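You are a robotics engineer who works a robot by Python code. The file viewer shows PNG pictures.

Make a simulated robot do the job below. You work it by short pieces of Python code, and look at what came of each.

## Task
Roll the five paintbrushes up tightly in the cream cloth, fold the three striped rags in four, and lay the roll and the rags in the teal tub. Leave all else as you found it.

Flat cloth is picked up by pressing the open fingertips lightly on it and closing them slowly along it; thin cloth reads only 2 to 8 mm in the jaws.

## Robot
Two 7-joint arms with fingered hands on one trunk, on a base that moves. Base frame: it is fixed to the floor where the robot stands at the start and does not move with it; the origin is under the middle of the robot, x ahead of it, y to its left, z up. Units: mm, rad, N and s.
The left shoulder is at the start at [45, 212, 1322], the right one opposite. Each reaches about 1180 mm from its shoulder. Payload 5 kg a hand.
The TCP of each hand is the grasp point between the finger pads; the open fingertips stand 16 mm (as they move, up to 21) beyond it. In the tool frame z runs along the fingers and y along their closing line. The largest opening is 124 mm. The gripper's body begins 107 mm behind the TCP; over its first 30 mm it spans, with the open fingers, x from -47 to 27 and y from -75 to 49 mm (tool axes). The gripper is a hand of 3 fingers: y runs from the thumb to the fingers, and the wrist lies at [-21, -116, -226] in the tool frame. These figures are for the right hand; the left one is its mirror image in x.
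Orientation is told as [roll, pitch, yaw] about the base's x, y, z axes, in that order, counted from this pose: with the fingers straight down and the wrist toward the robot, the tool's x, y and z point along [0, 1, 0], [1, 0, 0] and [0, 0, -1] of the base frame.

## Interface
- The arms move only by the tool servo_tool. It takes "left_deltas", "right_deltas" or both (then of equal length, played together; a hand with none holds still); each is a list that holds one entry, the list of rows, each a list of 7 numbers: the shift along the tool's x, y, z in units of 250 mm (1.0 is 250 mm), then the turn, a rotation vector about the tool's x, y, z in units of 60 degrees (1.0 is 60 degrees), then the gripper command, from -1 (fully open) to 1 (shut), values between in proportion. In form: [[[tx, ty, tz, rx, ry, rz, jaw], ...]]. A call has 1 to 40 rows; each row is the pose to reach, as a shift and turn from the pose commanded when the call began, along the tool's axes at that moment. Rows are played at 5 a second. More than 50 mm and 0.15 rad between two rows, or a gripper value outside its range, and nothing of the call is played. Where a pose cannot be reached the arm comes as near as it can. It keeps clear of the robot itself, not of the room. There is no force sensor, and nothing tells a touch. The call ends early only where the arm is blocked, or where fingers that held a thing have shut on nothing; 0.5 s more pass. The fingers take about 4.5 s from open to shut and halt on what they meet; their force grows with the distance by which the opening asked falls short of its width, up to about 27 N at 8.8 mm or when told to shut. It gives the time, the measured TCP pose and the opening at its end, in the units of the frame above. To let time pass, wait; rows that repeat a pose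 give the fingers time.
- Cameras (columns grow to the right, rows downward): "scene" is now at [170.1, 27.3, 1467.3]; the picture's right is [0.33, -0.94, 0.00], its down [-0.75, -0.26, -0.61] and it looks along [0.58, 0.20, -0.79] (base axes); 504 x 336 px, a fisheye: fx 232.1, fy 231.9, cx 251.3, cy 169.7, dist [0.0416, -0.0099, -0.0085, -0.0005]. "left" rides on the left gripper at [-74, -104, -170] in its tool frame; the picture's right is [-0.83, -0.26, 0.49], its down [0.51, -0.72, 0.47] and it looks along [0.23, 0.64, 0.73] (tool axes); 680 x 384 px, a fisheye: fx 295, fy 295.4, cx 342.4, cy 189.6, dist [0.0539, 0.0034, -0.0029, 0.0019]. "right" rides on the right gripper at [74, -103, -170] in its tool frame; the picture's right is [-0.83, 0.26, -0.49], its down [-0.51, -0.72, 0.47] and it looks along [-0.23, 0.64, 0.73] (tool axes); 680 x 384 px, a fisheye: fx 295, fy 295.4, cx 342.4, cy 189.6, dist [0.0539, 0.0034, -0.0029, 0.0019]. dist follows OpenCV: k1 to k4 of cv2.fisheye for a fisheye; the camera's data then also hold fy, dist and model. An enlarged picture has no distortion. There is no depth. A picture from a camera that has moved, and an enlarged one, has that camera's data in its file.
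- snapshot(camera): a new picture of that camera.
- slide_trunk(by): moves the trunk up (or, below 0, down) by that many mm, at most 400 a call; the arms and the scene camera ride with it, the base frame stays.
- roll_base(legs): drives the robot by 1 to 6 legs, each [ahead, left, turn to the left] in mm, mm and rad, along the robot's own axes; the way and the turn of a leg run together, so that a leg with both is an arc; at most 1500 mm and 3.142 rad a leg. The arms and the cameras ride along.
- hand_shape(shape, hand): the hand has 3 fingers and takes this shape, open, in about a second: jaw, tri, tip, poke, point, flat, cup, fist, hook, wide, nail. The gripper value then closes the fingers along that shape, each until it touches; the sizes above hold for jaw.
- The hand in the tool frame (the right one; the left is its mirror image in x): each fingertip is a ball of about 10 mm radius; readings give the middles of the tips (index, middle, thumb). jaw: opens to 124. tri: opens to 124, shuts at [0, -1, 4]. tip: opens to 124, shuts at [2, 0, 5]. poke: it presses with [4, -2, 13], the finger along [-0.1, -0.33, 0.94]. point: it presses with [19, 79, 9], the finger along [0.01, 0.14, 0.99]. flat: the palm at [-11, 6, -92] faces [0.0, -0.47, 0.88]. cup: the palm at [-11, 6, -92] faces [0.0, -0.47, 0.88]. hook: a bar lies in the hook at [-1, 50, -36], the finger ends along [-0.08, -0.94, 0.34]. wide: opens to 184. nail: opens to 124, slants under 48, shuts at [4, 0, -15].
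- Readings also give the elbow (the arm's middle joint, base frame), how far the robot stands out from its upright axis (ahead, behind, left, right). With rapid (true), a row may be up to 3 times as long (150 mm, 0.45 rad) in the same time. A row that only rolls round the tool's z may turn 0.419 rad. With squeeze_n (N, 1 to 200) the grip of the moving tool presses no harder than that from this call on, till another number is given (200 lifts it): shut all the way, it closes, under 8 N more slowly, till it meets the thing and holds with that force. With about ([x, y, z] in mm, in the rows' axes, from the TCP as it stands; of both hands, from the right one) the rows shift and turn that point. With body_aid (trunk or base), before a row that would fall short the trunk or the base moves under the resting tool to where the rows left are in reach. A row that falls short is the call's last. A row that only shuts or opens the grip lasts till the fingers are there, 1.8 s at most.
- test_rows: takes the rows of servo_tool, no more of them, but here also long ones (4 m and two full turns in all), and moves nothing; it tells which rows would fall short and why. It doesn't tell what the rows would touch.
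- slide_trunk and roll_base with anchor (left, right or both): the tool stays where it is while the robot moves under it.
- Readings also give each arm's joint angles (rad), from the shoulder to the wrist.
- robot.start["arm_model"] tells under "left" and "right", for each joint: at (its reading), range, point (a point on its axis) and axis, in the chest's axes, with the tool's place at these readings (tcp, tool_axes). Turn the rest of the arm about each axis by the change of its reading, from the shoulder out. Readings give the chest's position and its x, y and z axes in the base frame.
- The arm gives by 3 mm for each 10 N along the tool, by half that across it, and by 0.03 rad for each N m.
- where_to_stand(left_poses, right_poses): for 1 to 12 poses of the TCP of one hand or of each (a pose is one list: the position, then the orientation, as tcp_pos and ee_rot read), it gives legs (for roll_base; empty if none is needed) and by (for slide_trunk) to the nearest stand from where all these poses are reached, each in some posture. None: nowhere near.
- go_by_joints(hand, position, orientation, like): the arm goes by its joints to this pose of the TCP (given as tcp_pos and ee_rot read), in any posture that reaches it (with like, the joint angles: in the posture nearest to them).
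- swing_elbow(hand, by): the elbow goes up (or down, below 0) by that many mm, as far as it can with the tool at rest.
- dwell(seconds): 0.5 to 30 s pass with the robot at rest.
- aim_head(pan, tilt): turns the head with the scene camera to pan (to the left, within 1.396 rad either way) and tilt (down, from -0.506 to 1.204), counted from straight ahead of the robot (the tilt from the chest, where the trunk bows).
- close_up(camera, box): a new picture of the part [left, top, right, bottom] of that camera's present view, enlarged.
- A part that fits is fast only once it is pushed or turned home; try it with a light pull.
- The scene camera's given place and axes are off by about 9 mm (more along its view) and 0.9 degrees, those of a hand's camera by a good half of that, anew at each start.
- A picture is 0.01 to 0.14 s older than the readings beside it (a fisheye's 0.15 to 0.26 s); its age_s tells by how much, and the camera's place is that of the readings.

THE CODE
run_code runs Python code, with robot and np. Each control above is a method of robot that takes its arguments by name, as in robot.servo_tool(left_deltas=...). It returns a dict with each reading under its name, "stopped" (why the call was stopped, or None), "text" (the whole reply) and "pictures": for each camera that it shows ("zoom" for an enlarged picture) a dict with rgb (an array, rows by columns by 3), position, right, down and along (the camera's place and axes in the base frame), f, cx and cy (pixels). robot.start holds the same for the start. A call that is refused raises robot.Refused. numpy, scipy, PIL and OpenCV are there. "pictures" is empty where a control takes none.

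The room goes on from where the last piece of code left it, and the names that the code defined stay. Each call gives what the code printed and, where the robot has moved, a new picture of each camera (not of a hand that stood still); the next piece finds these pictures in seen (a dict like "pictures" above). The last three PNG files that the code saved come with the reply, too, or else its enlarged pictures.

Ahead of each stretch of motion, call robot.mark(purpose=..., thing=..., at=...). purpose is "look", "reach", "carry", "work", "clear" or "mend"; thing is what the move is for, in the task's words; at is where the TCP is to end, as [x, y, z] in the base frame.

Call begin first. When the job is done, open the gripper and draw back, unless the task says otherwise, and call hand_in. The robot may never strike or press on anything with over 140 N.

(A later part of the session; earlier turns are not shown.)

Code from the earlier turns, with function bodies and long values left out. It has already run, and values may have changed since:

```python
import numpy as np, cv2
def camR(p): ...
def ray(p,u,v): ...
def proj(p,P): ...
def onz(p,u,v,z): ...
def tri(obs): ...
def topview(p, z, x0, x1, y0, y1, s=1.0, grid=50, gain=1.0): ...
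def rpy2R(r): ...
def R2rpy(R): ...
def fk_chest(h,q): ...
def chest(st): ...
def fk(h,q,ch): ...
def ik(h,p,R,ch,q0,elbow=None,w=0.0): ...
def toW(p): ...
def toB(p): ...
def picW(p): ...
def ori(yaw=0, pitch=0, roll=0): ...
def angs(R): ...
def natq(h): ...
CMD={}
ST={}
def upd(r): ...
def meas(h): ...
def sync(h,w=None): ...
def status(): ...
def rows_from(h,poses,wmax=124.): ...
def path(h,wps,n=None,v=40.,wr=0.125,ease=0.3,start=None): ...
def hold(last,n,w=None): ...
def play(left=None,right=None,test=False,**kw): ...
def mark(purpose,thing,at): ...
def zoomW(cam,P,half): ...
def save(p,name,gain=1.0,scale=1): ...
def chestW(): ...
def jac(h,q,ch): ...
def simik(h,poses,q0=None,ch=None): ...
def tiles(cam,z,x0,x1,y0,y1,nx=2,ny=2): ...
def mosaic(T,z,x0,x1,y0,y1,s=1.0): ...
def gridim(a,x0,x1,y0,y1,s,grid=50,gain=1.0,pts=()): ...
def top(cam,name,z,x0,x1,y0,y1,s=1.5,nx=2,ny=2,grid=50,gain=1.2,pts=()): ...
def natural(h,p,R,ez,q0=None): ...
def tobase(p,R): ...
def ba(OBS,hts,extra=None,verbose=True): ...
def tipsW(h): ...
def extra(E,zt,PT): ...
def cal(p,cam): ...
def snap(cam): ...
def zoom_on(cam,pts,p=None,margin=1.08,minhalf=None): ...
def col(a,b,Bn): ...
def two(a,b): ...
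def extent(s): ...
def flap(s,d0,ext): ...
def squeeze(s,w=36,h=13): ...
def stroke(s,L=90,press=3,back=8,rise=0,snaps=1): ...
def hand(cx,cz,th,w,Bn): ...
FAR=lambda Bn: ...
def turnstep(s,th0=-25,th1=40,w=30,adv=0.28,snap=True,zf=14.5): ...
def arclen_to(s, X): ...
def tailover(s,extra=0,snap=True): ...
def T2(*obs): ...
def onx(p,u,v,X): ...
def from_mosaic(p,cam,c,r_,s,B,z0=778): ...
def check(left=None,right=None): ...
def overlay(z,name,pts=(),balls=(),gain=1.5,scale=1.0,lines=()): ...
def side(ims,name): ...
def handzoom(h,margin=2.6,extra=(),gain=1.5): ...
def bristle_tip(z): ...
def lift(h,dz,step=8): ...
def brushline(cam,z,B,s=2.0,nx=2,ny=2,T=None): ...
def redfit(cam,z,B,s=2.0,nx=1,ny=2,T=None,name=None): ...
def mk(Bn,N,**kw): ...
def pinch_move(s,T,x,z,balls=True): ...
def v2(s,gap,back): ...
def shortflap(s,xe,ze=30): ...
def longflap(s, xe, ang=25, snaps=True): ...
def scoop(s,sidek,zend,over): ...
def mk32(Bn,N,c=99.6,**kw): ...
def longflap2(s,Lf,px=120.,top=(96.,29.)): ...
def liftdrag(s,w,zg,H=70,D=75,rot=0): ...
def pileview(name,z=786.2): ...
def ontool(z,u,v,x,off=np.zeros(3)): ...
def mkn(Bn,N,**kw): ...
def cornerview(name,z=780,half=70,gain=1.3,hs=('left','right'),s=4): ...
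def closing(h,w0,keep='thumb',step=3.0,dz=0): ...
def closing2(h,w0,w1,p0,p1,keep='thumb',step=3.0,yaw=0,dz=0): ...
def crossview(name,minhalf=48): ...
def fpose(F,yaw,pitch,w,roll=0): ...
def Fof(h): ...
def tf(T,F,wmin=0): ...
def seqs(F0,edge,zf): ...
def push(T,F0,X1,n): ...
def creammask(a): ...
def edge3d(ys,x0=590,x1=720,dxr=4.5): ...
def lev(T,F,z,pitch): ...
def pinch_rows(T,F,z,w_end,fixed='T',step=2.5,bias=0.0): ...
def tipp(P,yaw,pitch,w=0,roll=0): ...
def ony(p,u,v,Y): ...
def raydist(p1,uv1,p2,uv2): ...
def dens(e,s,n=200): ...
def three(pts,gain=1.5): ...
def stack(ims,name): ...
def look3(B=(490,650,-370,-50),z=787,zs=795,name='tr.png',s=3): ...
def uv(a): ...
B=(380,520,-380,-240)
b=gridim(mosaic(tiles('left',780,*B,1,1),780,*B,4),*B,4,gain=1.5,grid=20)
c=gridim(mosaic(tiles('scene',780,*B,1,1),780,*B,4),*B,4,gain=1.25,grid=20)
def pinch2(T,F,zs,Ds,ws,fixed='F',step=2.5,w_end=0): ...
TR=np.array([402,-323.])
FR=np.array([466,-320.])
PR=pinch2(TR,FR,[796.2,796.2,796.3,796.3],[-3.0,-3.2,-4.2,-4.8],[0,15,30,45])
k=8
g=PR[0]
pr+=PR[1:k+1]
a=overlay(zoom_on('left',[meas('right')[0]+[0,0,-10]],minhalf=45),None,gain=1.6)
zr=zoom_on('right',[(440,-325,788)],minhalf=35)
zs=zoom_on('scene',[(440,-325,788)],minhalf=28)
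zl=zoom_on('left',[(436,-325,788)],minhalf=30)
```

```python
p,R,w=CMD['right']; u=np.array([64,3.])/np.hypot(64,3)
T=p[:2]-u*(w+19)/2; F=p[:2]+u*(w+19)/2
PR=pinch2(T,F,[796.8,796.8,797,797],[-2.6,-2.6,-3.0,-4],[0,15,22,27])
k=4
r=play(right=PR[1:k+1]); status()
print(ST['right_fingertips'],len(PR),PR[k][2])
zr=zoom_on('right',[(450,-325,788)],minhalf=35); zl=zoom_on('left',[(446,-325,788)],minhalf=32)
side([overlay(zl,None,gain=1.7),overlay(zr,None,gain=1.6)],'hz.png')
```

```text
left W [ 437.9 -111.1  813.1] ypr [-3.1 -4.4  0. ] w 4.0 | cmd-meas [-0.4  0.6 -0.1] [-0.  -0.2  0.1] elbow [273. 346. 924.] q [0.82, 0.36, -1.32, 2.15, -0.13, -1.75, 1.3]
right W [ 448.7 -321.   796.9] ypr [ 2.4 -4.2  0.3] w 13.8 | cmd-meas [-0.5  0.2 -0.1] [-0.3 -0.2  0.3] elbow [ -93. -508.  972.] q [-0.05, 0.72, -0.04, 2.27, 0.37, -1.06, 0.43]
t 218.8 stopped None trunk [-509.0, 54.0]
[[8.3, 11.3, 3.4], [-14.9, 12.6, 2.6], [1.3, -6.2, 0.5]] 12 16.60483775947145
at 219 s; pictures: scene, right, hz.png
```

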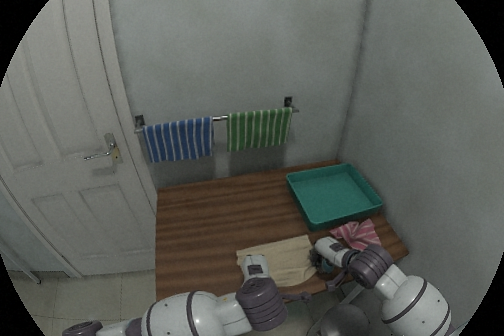

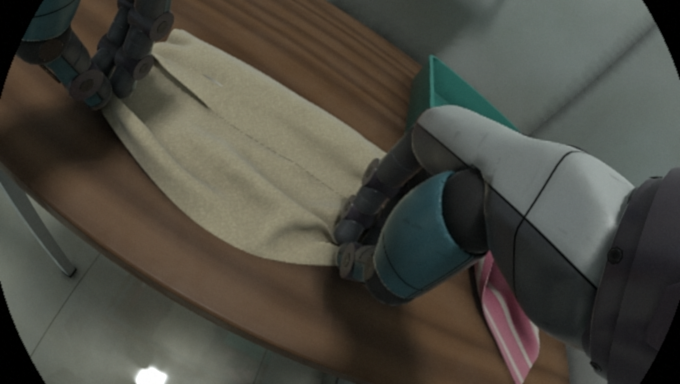

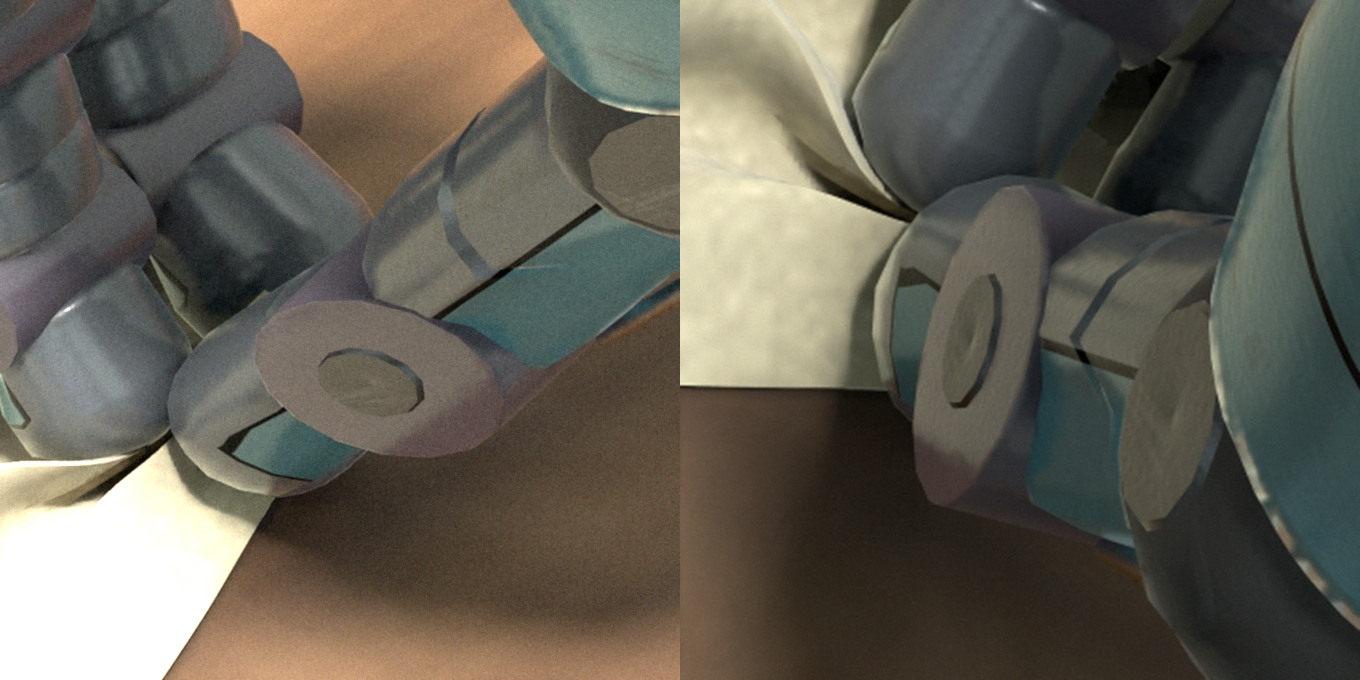

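```python
p,R,w=CMD['right']
rows=[[p,R,x] for x in (12,8,4,0,0)]
r=play(right=rows); print(ST['right_fingertips'],ST['right_grip_width'])
pr=path('right',[[p+[3,0,17],R,0]],n=5)
mark('work','near flap of the cream cloth',pr[-1][0])
r=play(right=pr); status()
print(ST['right_fingertips'])
zr=zoom_on('right',[(450,-325,795)],minhalf=45); zl=zoom_on('left',[(446,-325,795)],minhalf=45)
side([overlay(zl,None,gain=1.6),overlay(zr,None,gain=1.6)],'hz.png')
```

```text
[[7.7, 8.2, 2.9], [-14.7, 7.6, 3.1], [0.4, -3.4, 0.5]] 4.6
left W [ 437.6 -111.   812.9] ypr [-3.1 -4.4  0. ] w 4.0 | cmd-meas [-0.2  0.5  0.1] [-0.  -0.2  0.1] elbow [273. 346. 924.] q [0.82, 0.36, -1.32, 2.15, -0.13, -1.75, 1.3]
right W [ 451.7 -320.7  814. ] ypr [ 2.4 -4.2  0.3] w 0.1 | cmd-meas [-0.5 -0.1 -0.2] [-0.3 -0.2  0.3] elbow [ -87. -513.  974.] q [-0.03, 0.73, -0.03, 2.29, 0.39, -1.1, 0.44]
t 221.8 stopped None trunk [-509.0, 54.0]
[[8.7, 6.2, 3.6], [-15.3, 5.8, 2.5], [0.1, -2.4, 0.5]]
at 222 s; pictures: scene, right, hz.png
```

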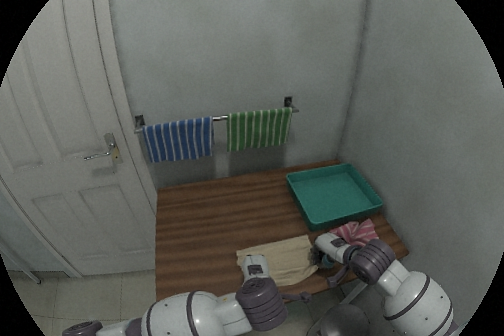

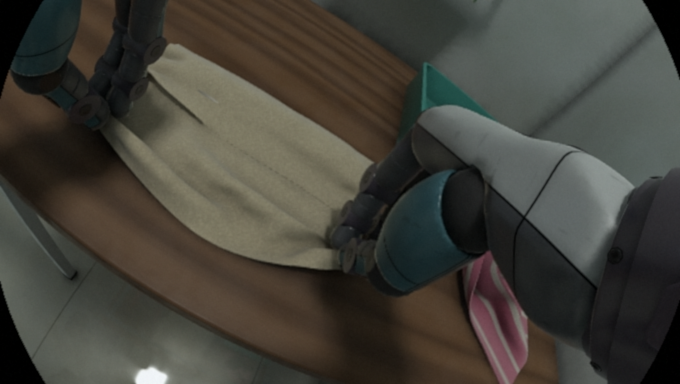

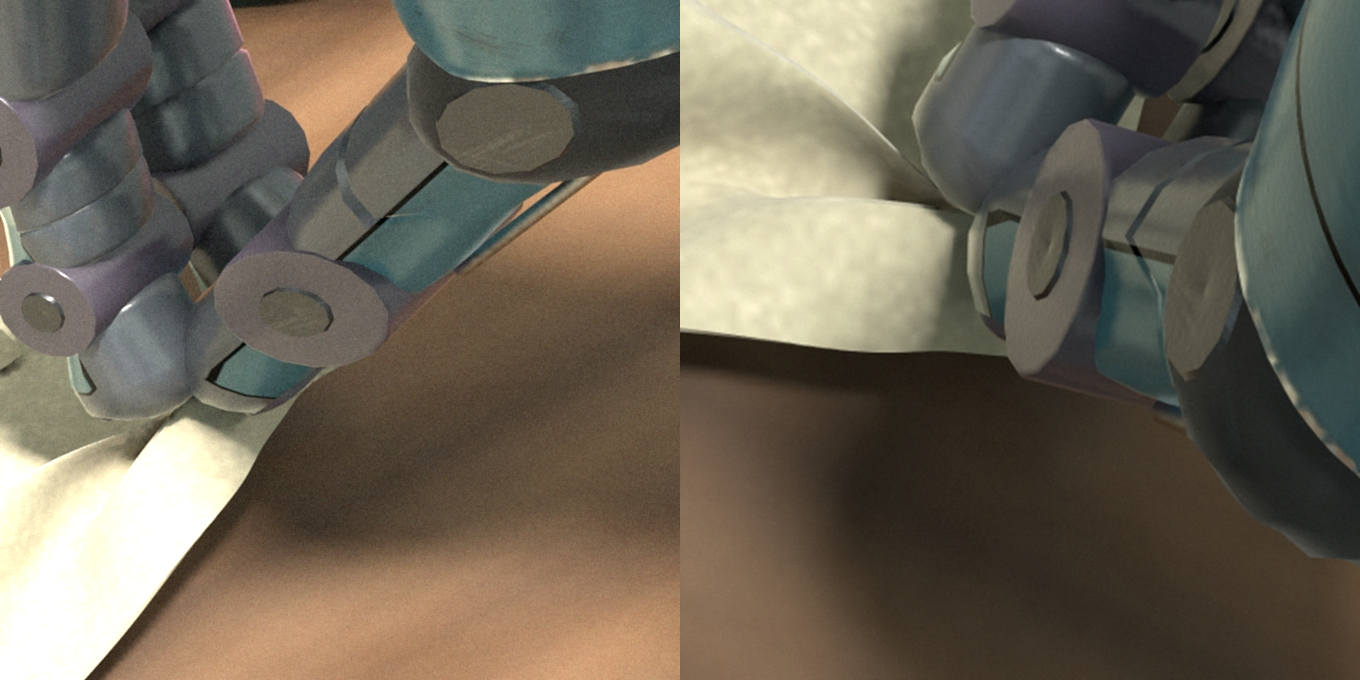

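```python
pl=path('left',[tipp((449,-108,826),-2,-3),tipp((480,-104,857),-1,0),tipp((522,-101,869),0,4)],n=14)
pr=path('right',[tipp((460,-321,828),2,-3),tipp((487,-320,858),1,0),tipp((527,-319,870),0,4)],n=14)
check(pl,pr)
mark('work','near flap of the cream cloth, over the paintbrushes',pr[-1][0])
r=play(left=pl,right=pr); status()
zl,zr,zs=three([(490,-75,780),(590,-75,870),(590,-335,870),(490,-335,780)],gain=1.4)
```

```text
left rows 14 err 0.2 0.0 elbow min [274. 324. 924.] max [325. 347. 953.] end [325. 324. 953.] margin [1.97, 0.71, 1.25, 0.35, 2.69, 0.18, 1.7]
right rows 14 err 0.2 0.0 elbow min [ -85. -524.  965.] max [  48. -514.  975.] end [  48. -518.  965.] margin [1.13, 1.13, 2.41, 0.21, 2.33, 0.57, 2.53]
left W [ 523.3 -101.1  873.4] ypr [-0.   3.9 -0. ] w 4.0 | cmd-meas [-1.   0.1  0.1] [0.  0.1 0. ] elbow [324. 325. 953.] q [0.93, 0.31, -1.1, 2.06, 0.17, -1.82, 1.19]
right W [ 527.8 -319.1  873.9] ypr [0.3 4.1 0.3] w 0.0 | cmd-meas [-0.5  0.1  0.6] [-0.3 -0.1 -0.3] elbow [  47. -518.  966.] q [0.35, 0.73, -0.15, 2.19, 0.54, -1.44, 0.46]
t 225.1 stopped None trunk [-509.0, 54.0]
at 225 s; pictures: scene, right, left, a.png, b.png, c.png
```

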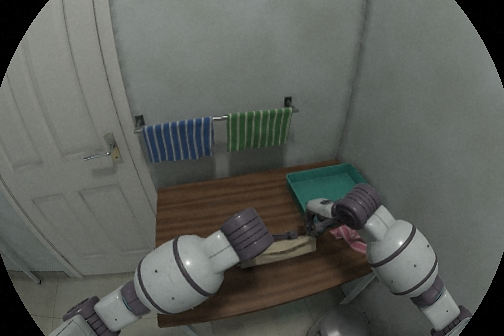

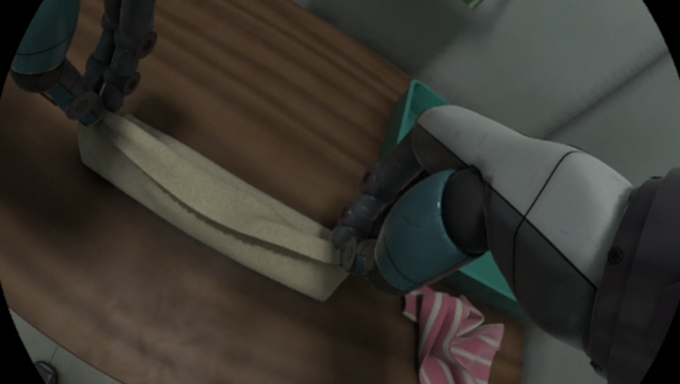

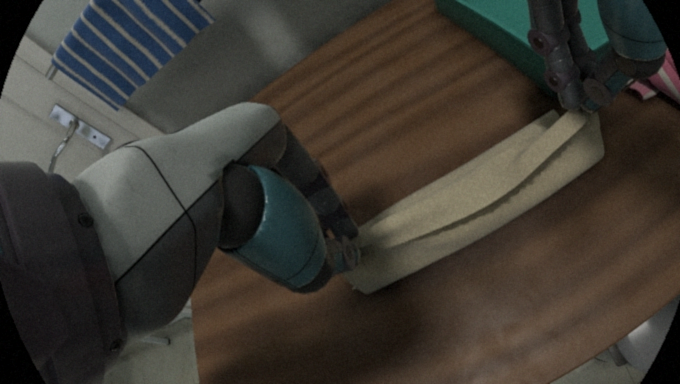

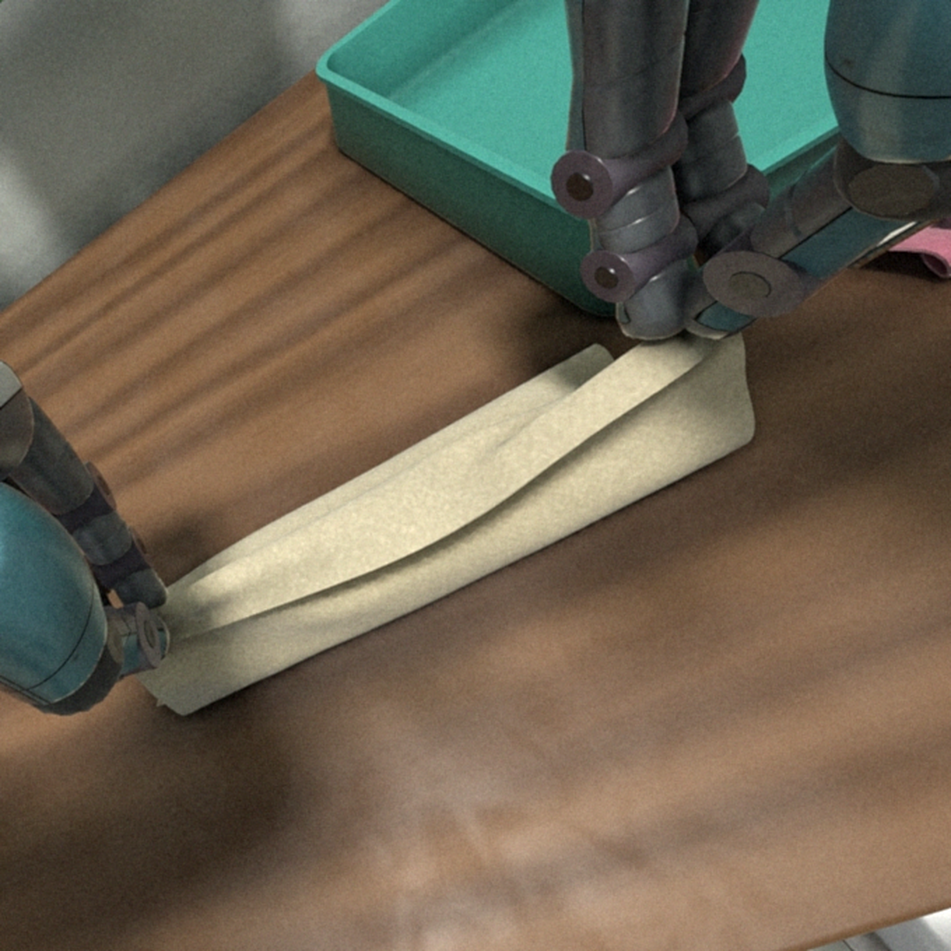

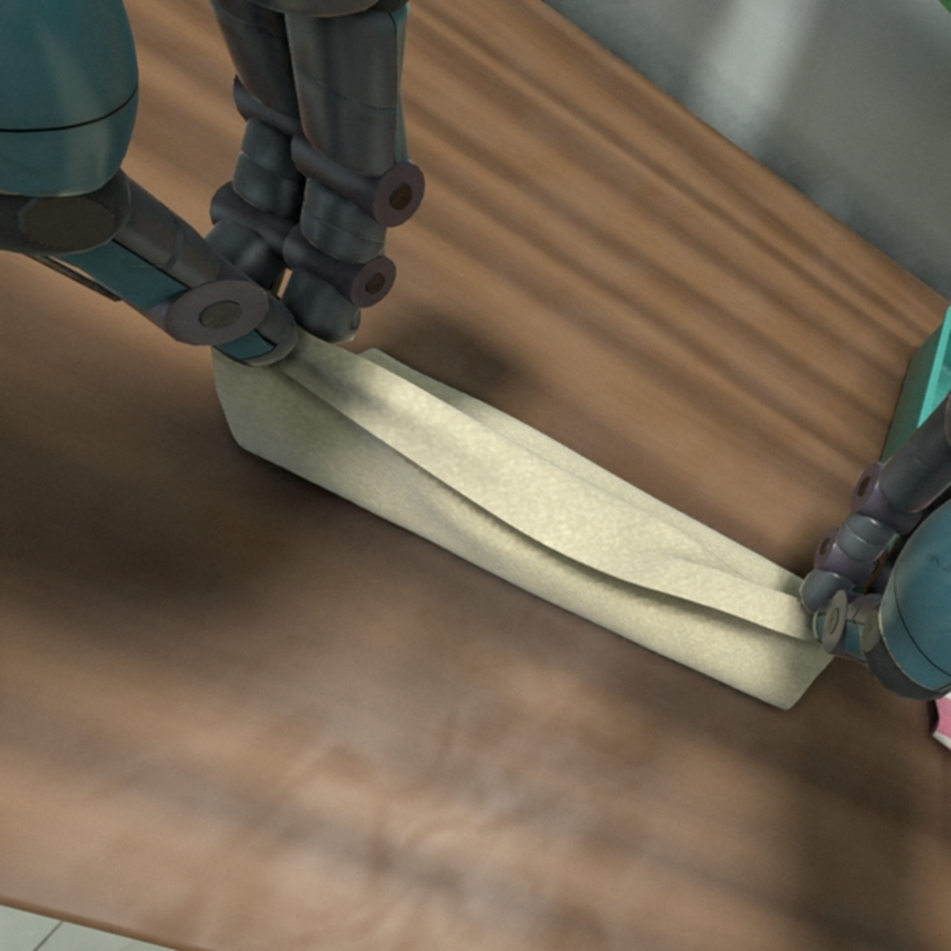

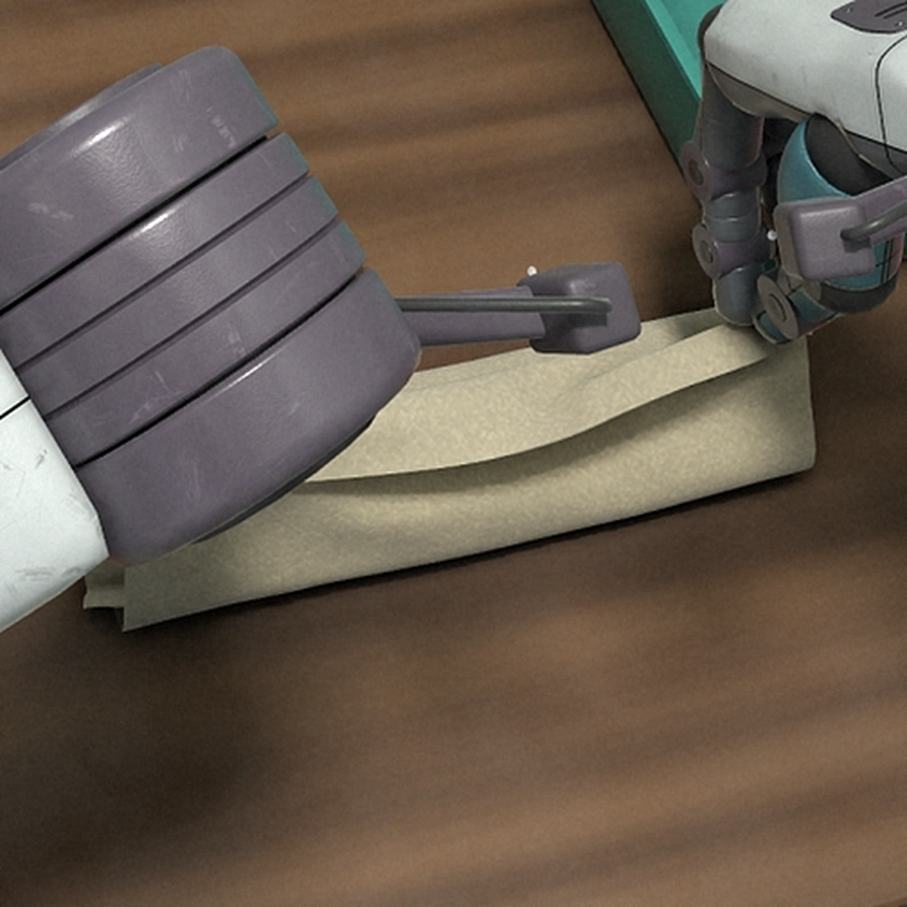

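```python
look3(B=(460,620,-370,-50),z=788,zs=788)
print(snap('left')['position'],snap('right')['position'],snap('scene')['position'])
```

```text
[ 429.7 -172.2 1053.1] [ 437.3 -243.6 1050. ] [ 174.5  -25.8 1481.3]
at 225 s; pictures: tr.png
```

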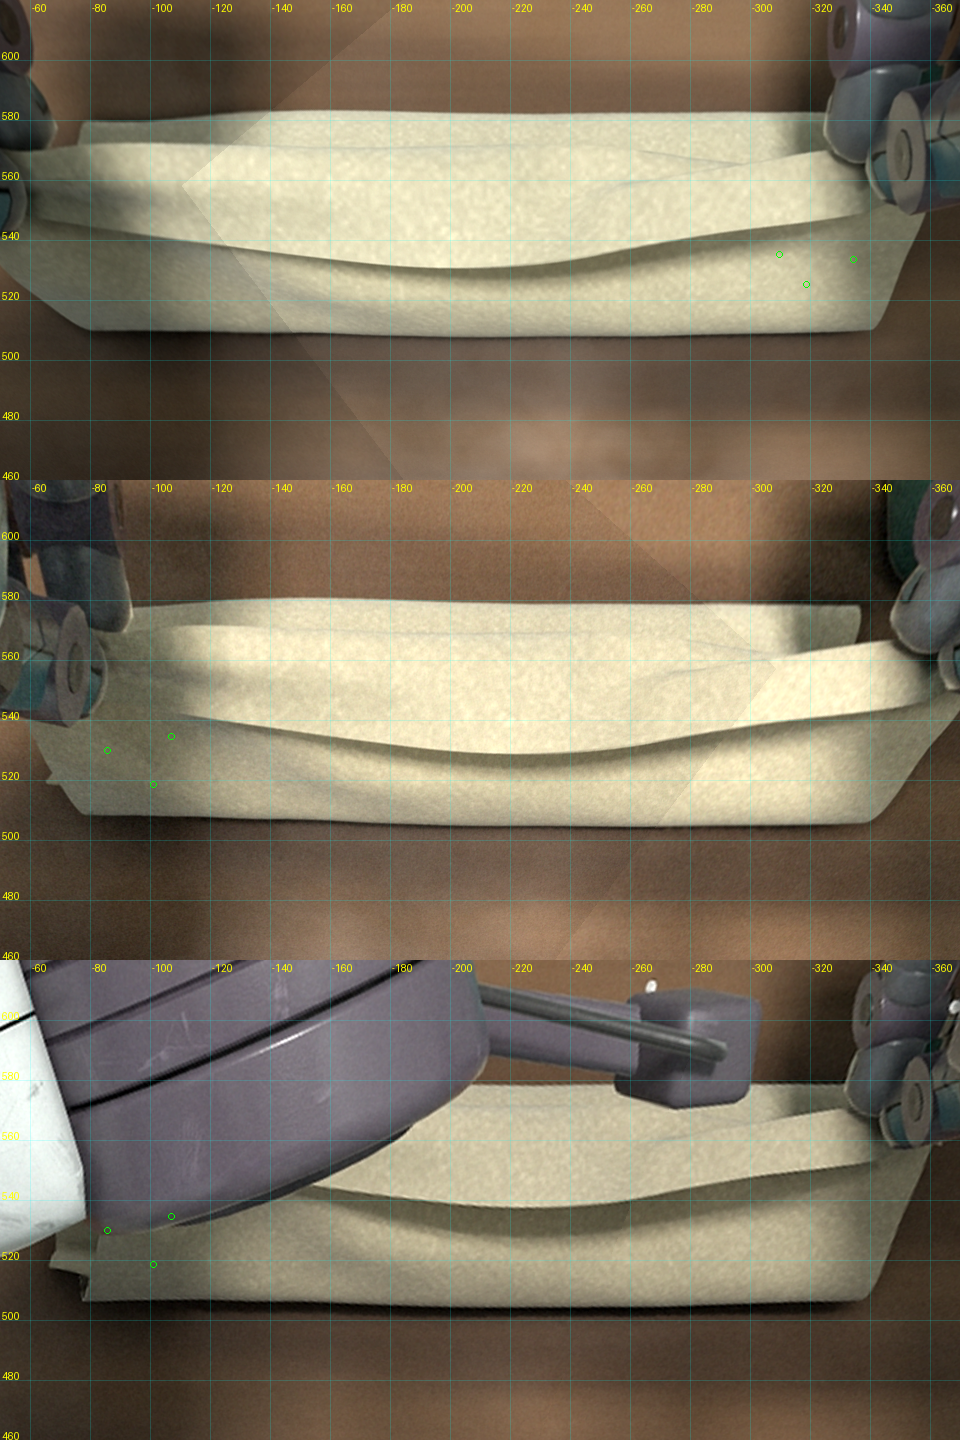

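```python
pl=path('left',[tipp((545,-100,877),0,7),tipp((572,-100,870),0,10)],n=8)
pr=path('right',[tipp((550,-319,879),0,7),tipp((577,-318,872),0,10)],n=8)
check(pl,pr)
mark('work','near flap of the cream cloth, over the paintbrushes',pr[-1][0])
r=play(left=pl,right=pr); status()
look3(B=(460,620,-370,-50),z=788,zs=788)
side([overlay(zoom_on('right',[(545,-90,810)],minhalf=70),None,gain=1.7),overlay(zoom_on('left',[(550,-325,810)],minhalf=70),None,gain=1.6)],'cv.png')
```

```text
left rows 8 err 0.1 0.0 elbow min [327. 310. 954.] max [347. 323. 968.] end [347. 310. 968.] margin [1.98, 0.68, 1.48, 0.46, 2.55, 0.18, 1.81]
right rows 8 err 0.2 0.0 elbow min [  53. -518.  965.] max [ 121. -503.  966.] end [ 121. -503.  966.] margin [1.51, 1.09, 2.32, 0.33, 2.27, 0.45, 2.54]
left W [573.5 -99.7 874.3] ypr [-0.1  9.9 -0.2] w 4.0 | cmd-meas [-0.7 -0.3  0.1] [0.2 0.1 0.1] elbow [347. 311. 968.] q [0.98, 0.28, -1.01, 1.92, 0.31, -1.79, 1.11]
right W [ 577.6 -317.8  876.6] ypr [-0.   9.8  0.2] w 0.0 | cmd-meas [ 0.2 -0.2 -0.2] [-0.2  0.2  0. ] elbow [ 120. -503.  966.] q [0.54, 0.69, -0.24, 2.04, 0.59, -1.55, 0.42]
t 227.3 stopped None trunk [-509.0, 54.0]
at 228 s; pictures: scene, right, left, tr.png, cv.png
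```

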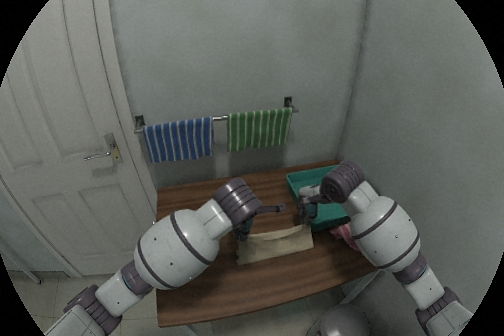

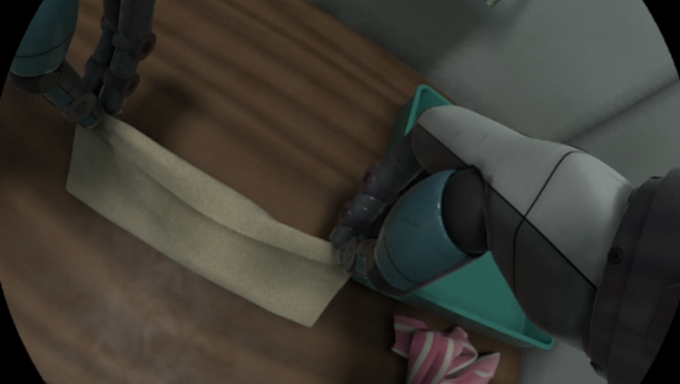

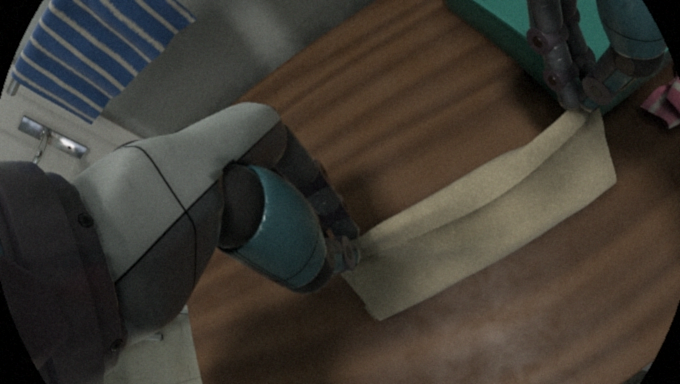

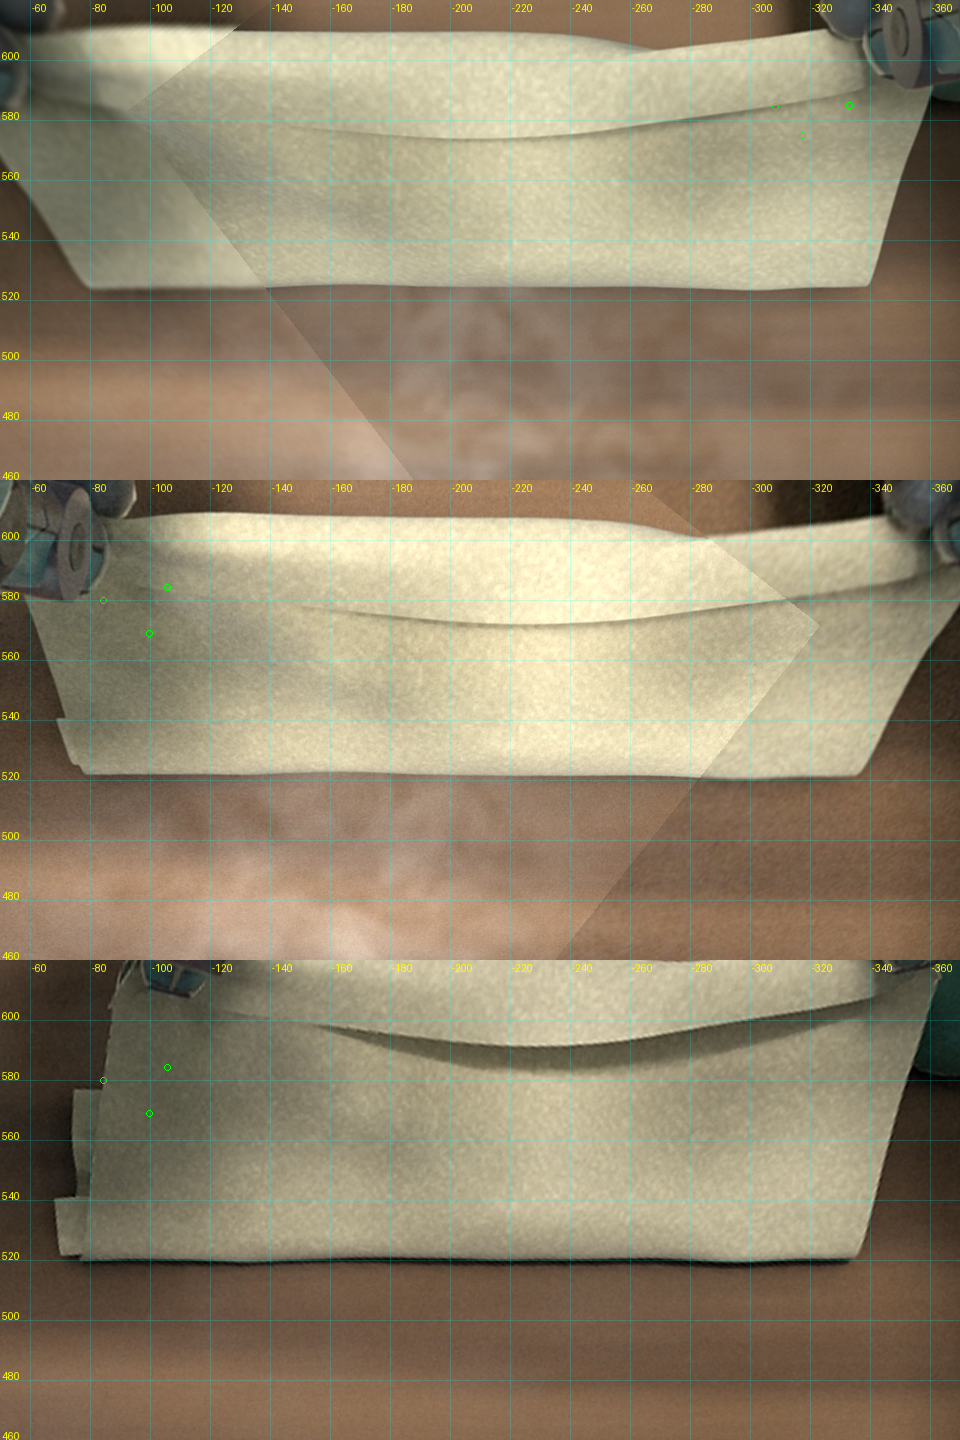

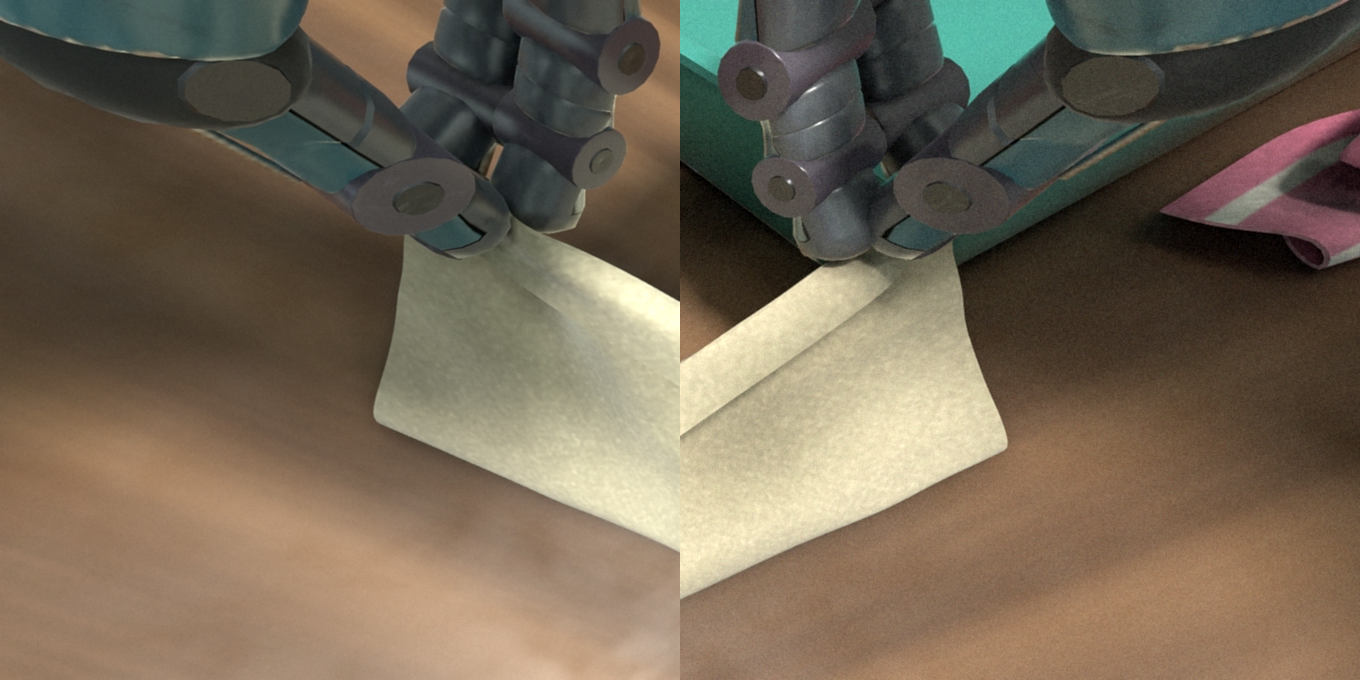

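```python
pl=path('left',[tipp((580,-100,882),0,11)],n=5)
pr=path('right',[tipp((585,-318,884),0,11)],n=5)
mark('work','near flap of the cream cloth, drawn tight',pr[-1][0])
r=play(left=pl,right=pr); status()
look3(B=(490,630,-370,-50),z=788,zs=788)
overlay(zoom_on('scene',[(550,-80,795)],minhalf=50),'c.png',gain=1.8,scale=1.6);
```

```text
left W [ 581.6 -100.2  886.4] ypr [-0.1 10.9  0. ] w 4.0 | cmd-meas [-0.7  0.2  0. ] [0.  0.1 0.1] elbow [355. 306. 974.] q [1.0, 0.27, -0.99, 1.9, 0.34, -1.81, 1.1]
right W [ 585.8 -318.2  888.1] ypr [-0.  10.9 -0.1] w 0.0 | cmd-meas [0.  0.2 0.3] [ 0.1  0.1 -0. ] elbow [ 136. -501.  970.] q [0.59, 0.68, -0.26, 2.02, 0.6, -1.59, 0.42]
t 229.1 stopped None trunk [-509.0, 54.0]
at 229 s; pictures: scene, right, left, tr.png, c.png
```

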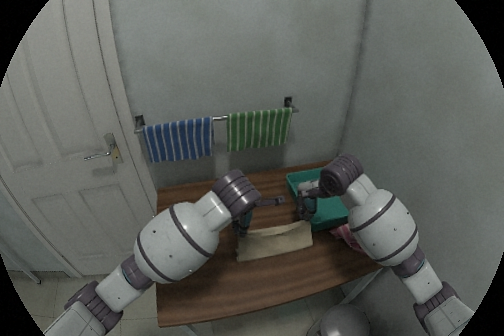

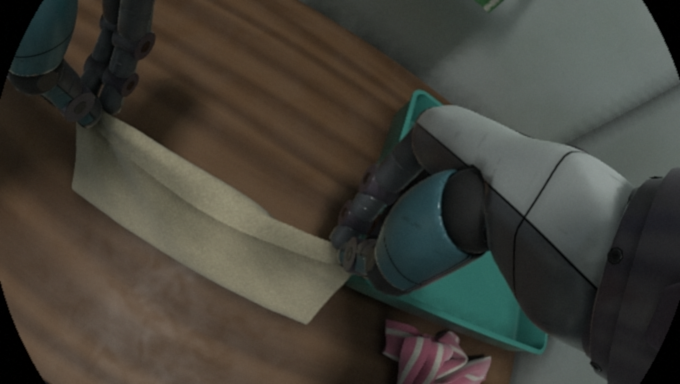

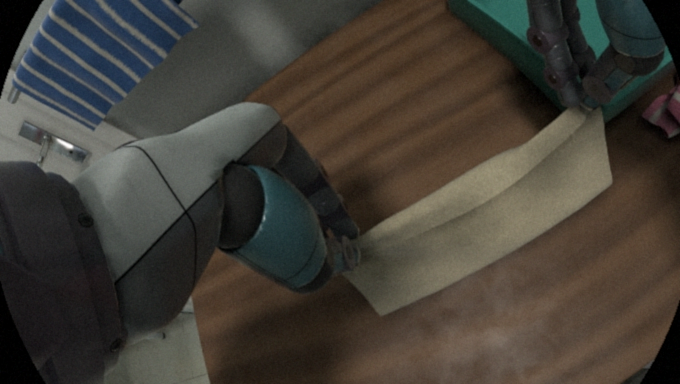

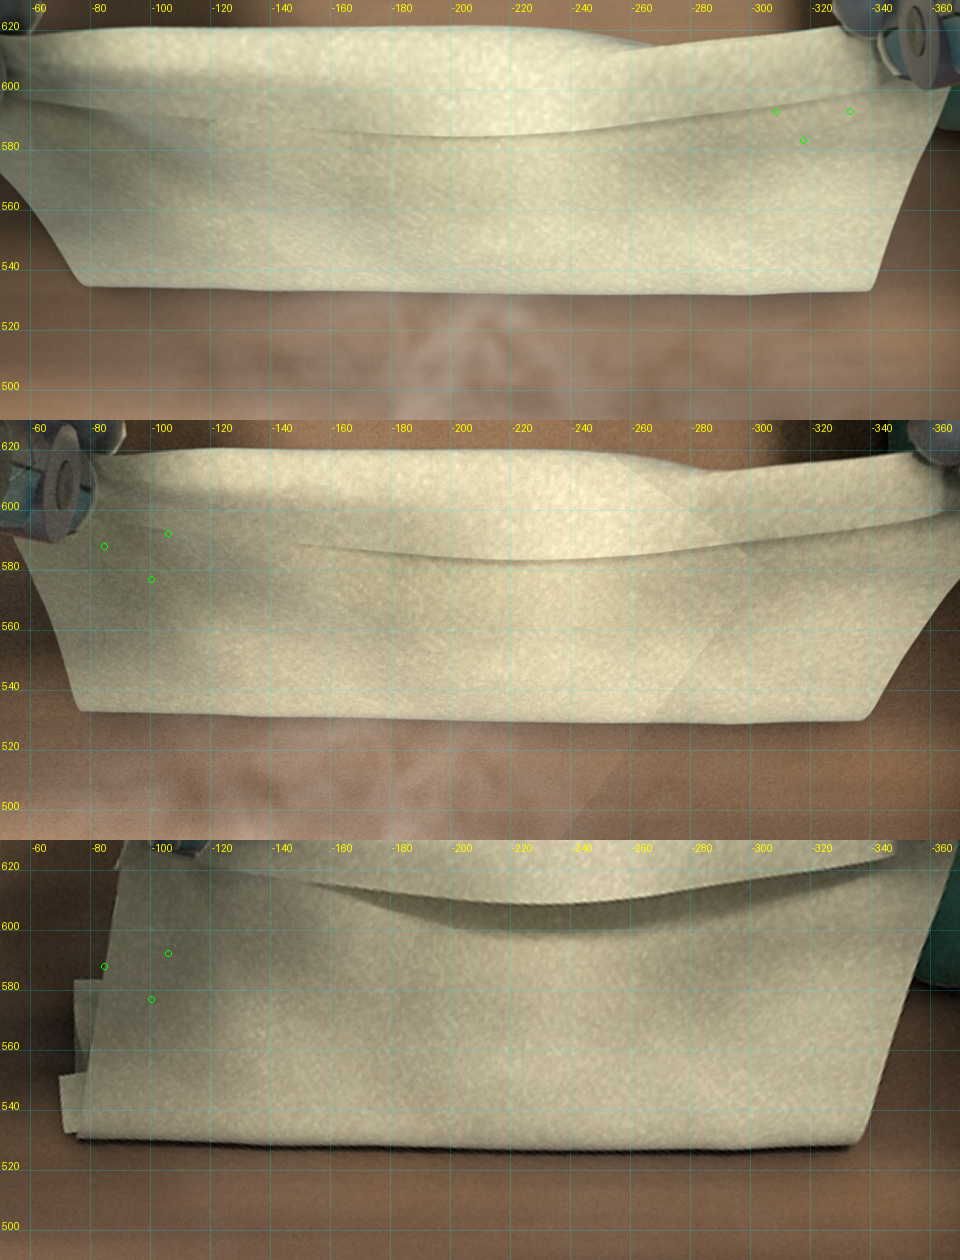

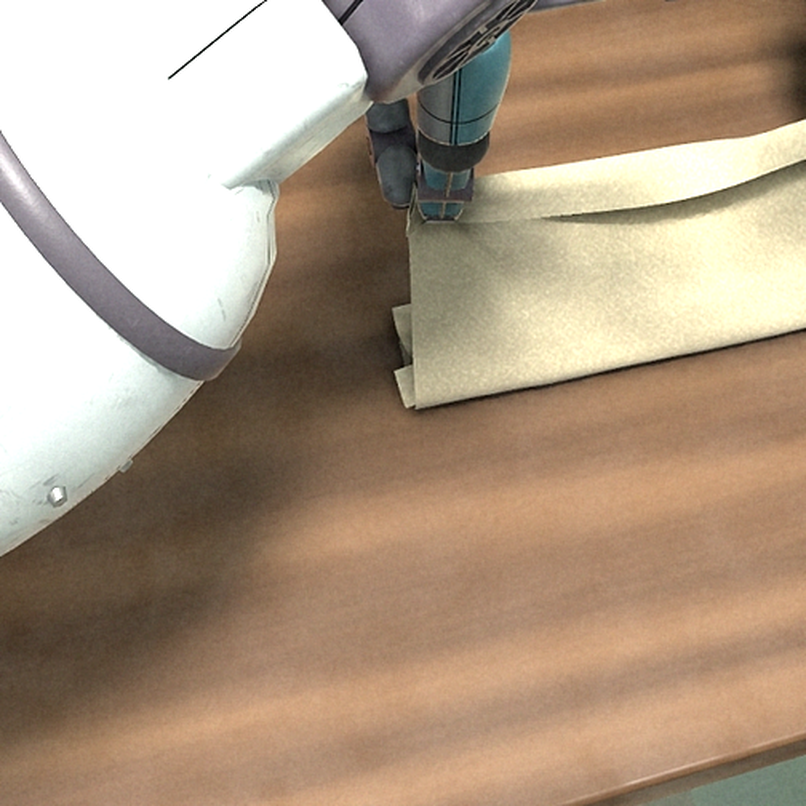

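```python
pl=path('left',[tipp((604,-99,863),0,13),tipp((621,-98,838),0,14),tipp((628,-98,817),0,14),tipp((628,-98,804),0,14)],n=14)
pr=path('right',[tipp((609,-317,865),0,13,roll=-2),tipp((626,-316,840),0,14,roll=-4),tipp((633,-316,819),0,14,roll=-4),tipp((633,-316,806),0,14,roll=-4)],n=14)
check(pl,pr)
print(pr[-1][0]+pr[-1][1]@np.array([0,0,-100]))
mark('work','near flap of the cream cloth, over the paintbrushes',pr[-1][0])
r=play(left=pl,right=pr); status()
look3(B=(500,680,-370,-50),z=790,zs=790,s=2.6)
side([overlay(zoom_on('right',[(590,-90,800)],minhalf=70),None,gain=1.7),overlay(zoom_on('left',[(595,-325,800)],minhalf=70),None,gain=1.6)],'cv.png')
```

```text
left rows 14 err 0.1 0.0 elbow min [351. 298. 969.] max [359. 305. 977.] end [351. 298. 969.] margin [1.95, 0.65, 1.57, 0.62, 2.49, 0.2, 1.9]
right rows 14 err 0.1 0.0 elbow min [ 138. -500.  959.] max [ 176. -471.  970.] end [ 171. -471.  959.] margin [1.74, 1.01, 2.18, 0.51, 2.26, 0.41, 2.58]
[ 658.2 -308.7  907.1]
left W [629.5 -98.3 808.1] ypr [-0.1 13.8 -0.2] w 4.0 | cmd-meas [-0.4  0.3  0.3] [0.2 0.2 0.1] elbow [352. 299. 970.] q [0.99, 0.26, -1.0, 1.68, 0.36, -1.62, 1.04]
right W [ 634.6 -315.7  810.2] ypr [-0.1 13.7 -3.8] w 0.0 | cmd-meas [-0.5  0.   0.2] [-0.2  0.3  0.1] elbow [ 171. -470.  958.] q [0.66, 0.61, -0.38, 1.79, 0.5, -1.5, 0.36]
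t 232.4 stopped None trunk [-509.0, 54.0]
at 232 s; pictures: scene, right, left, tr.png, cv.png
```

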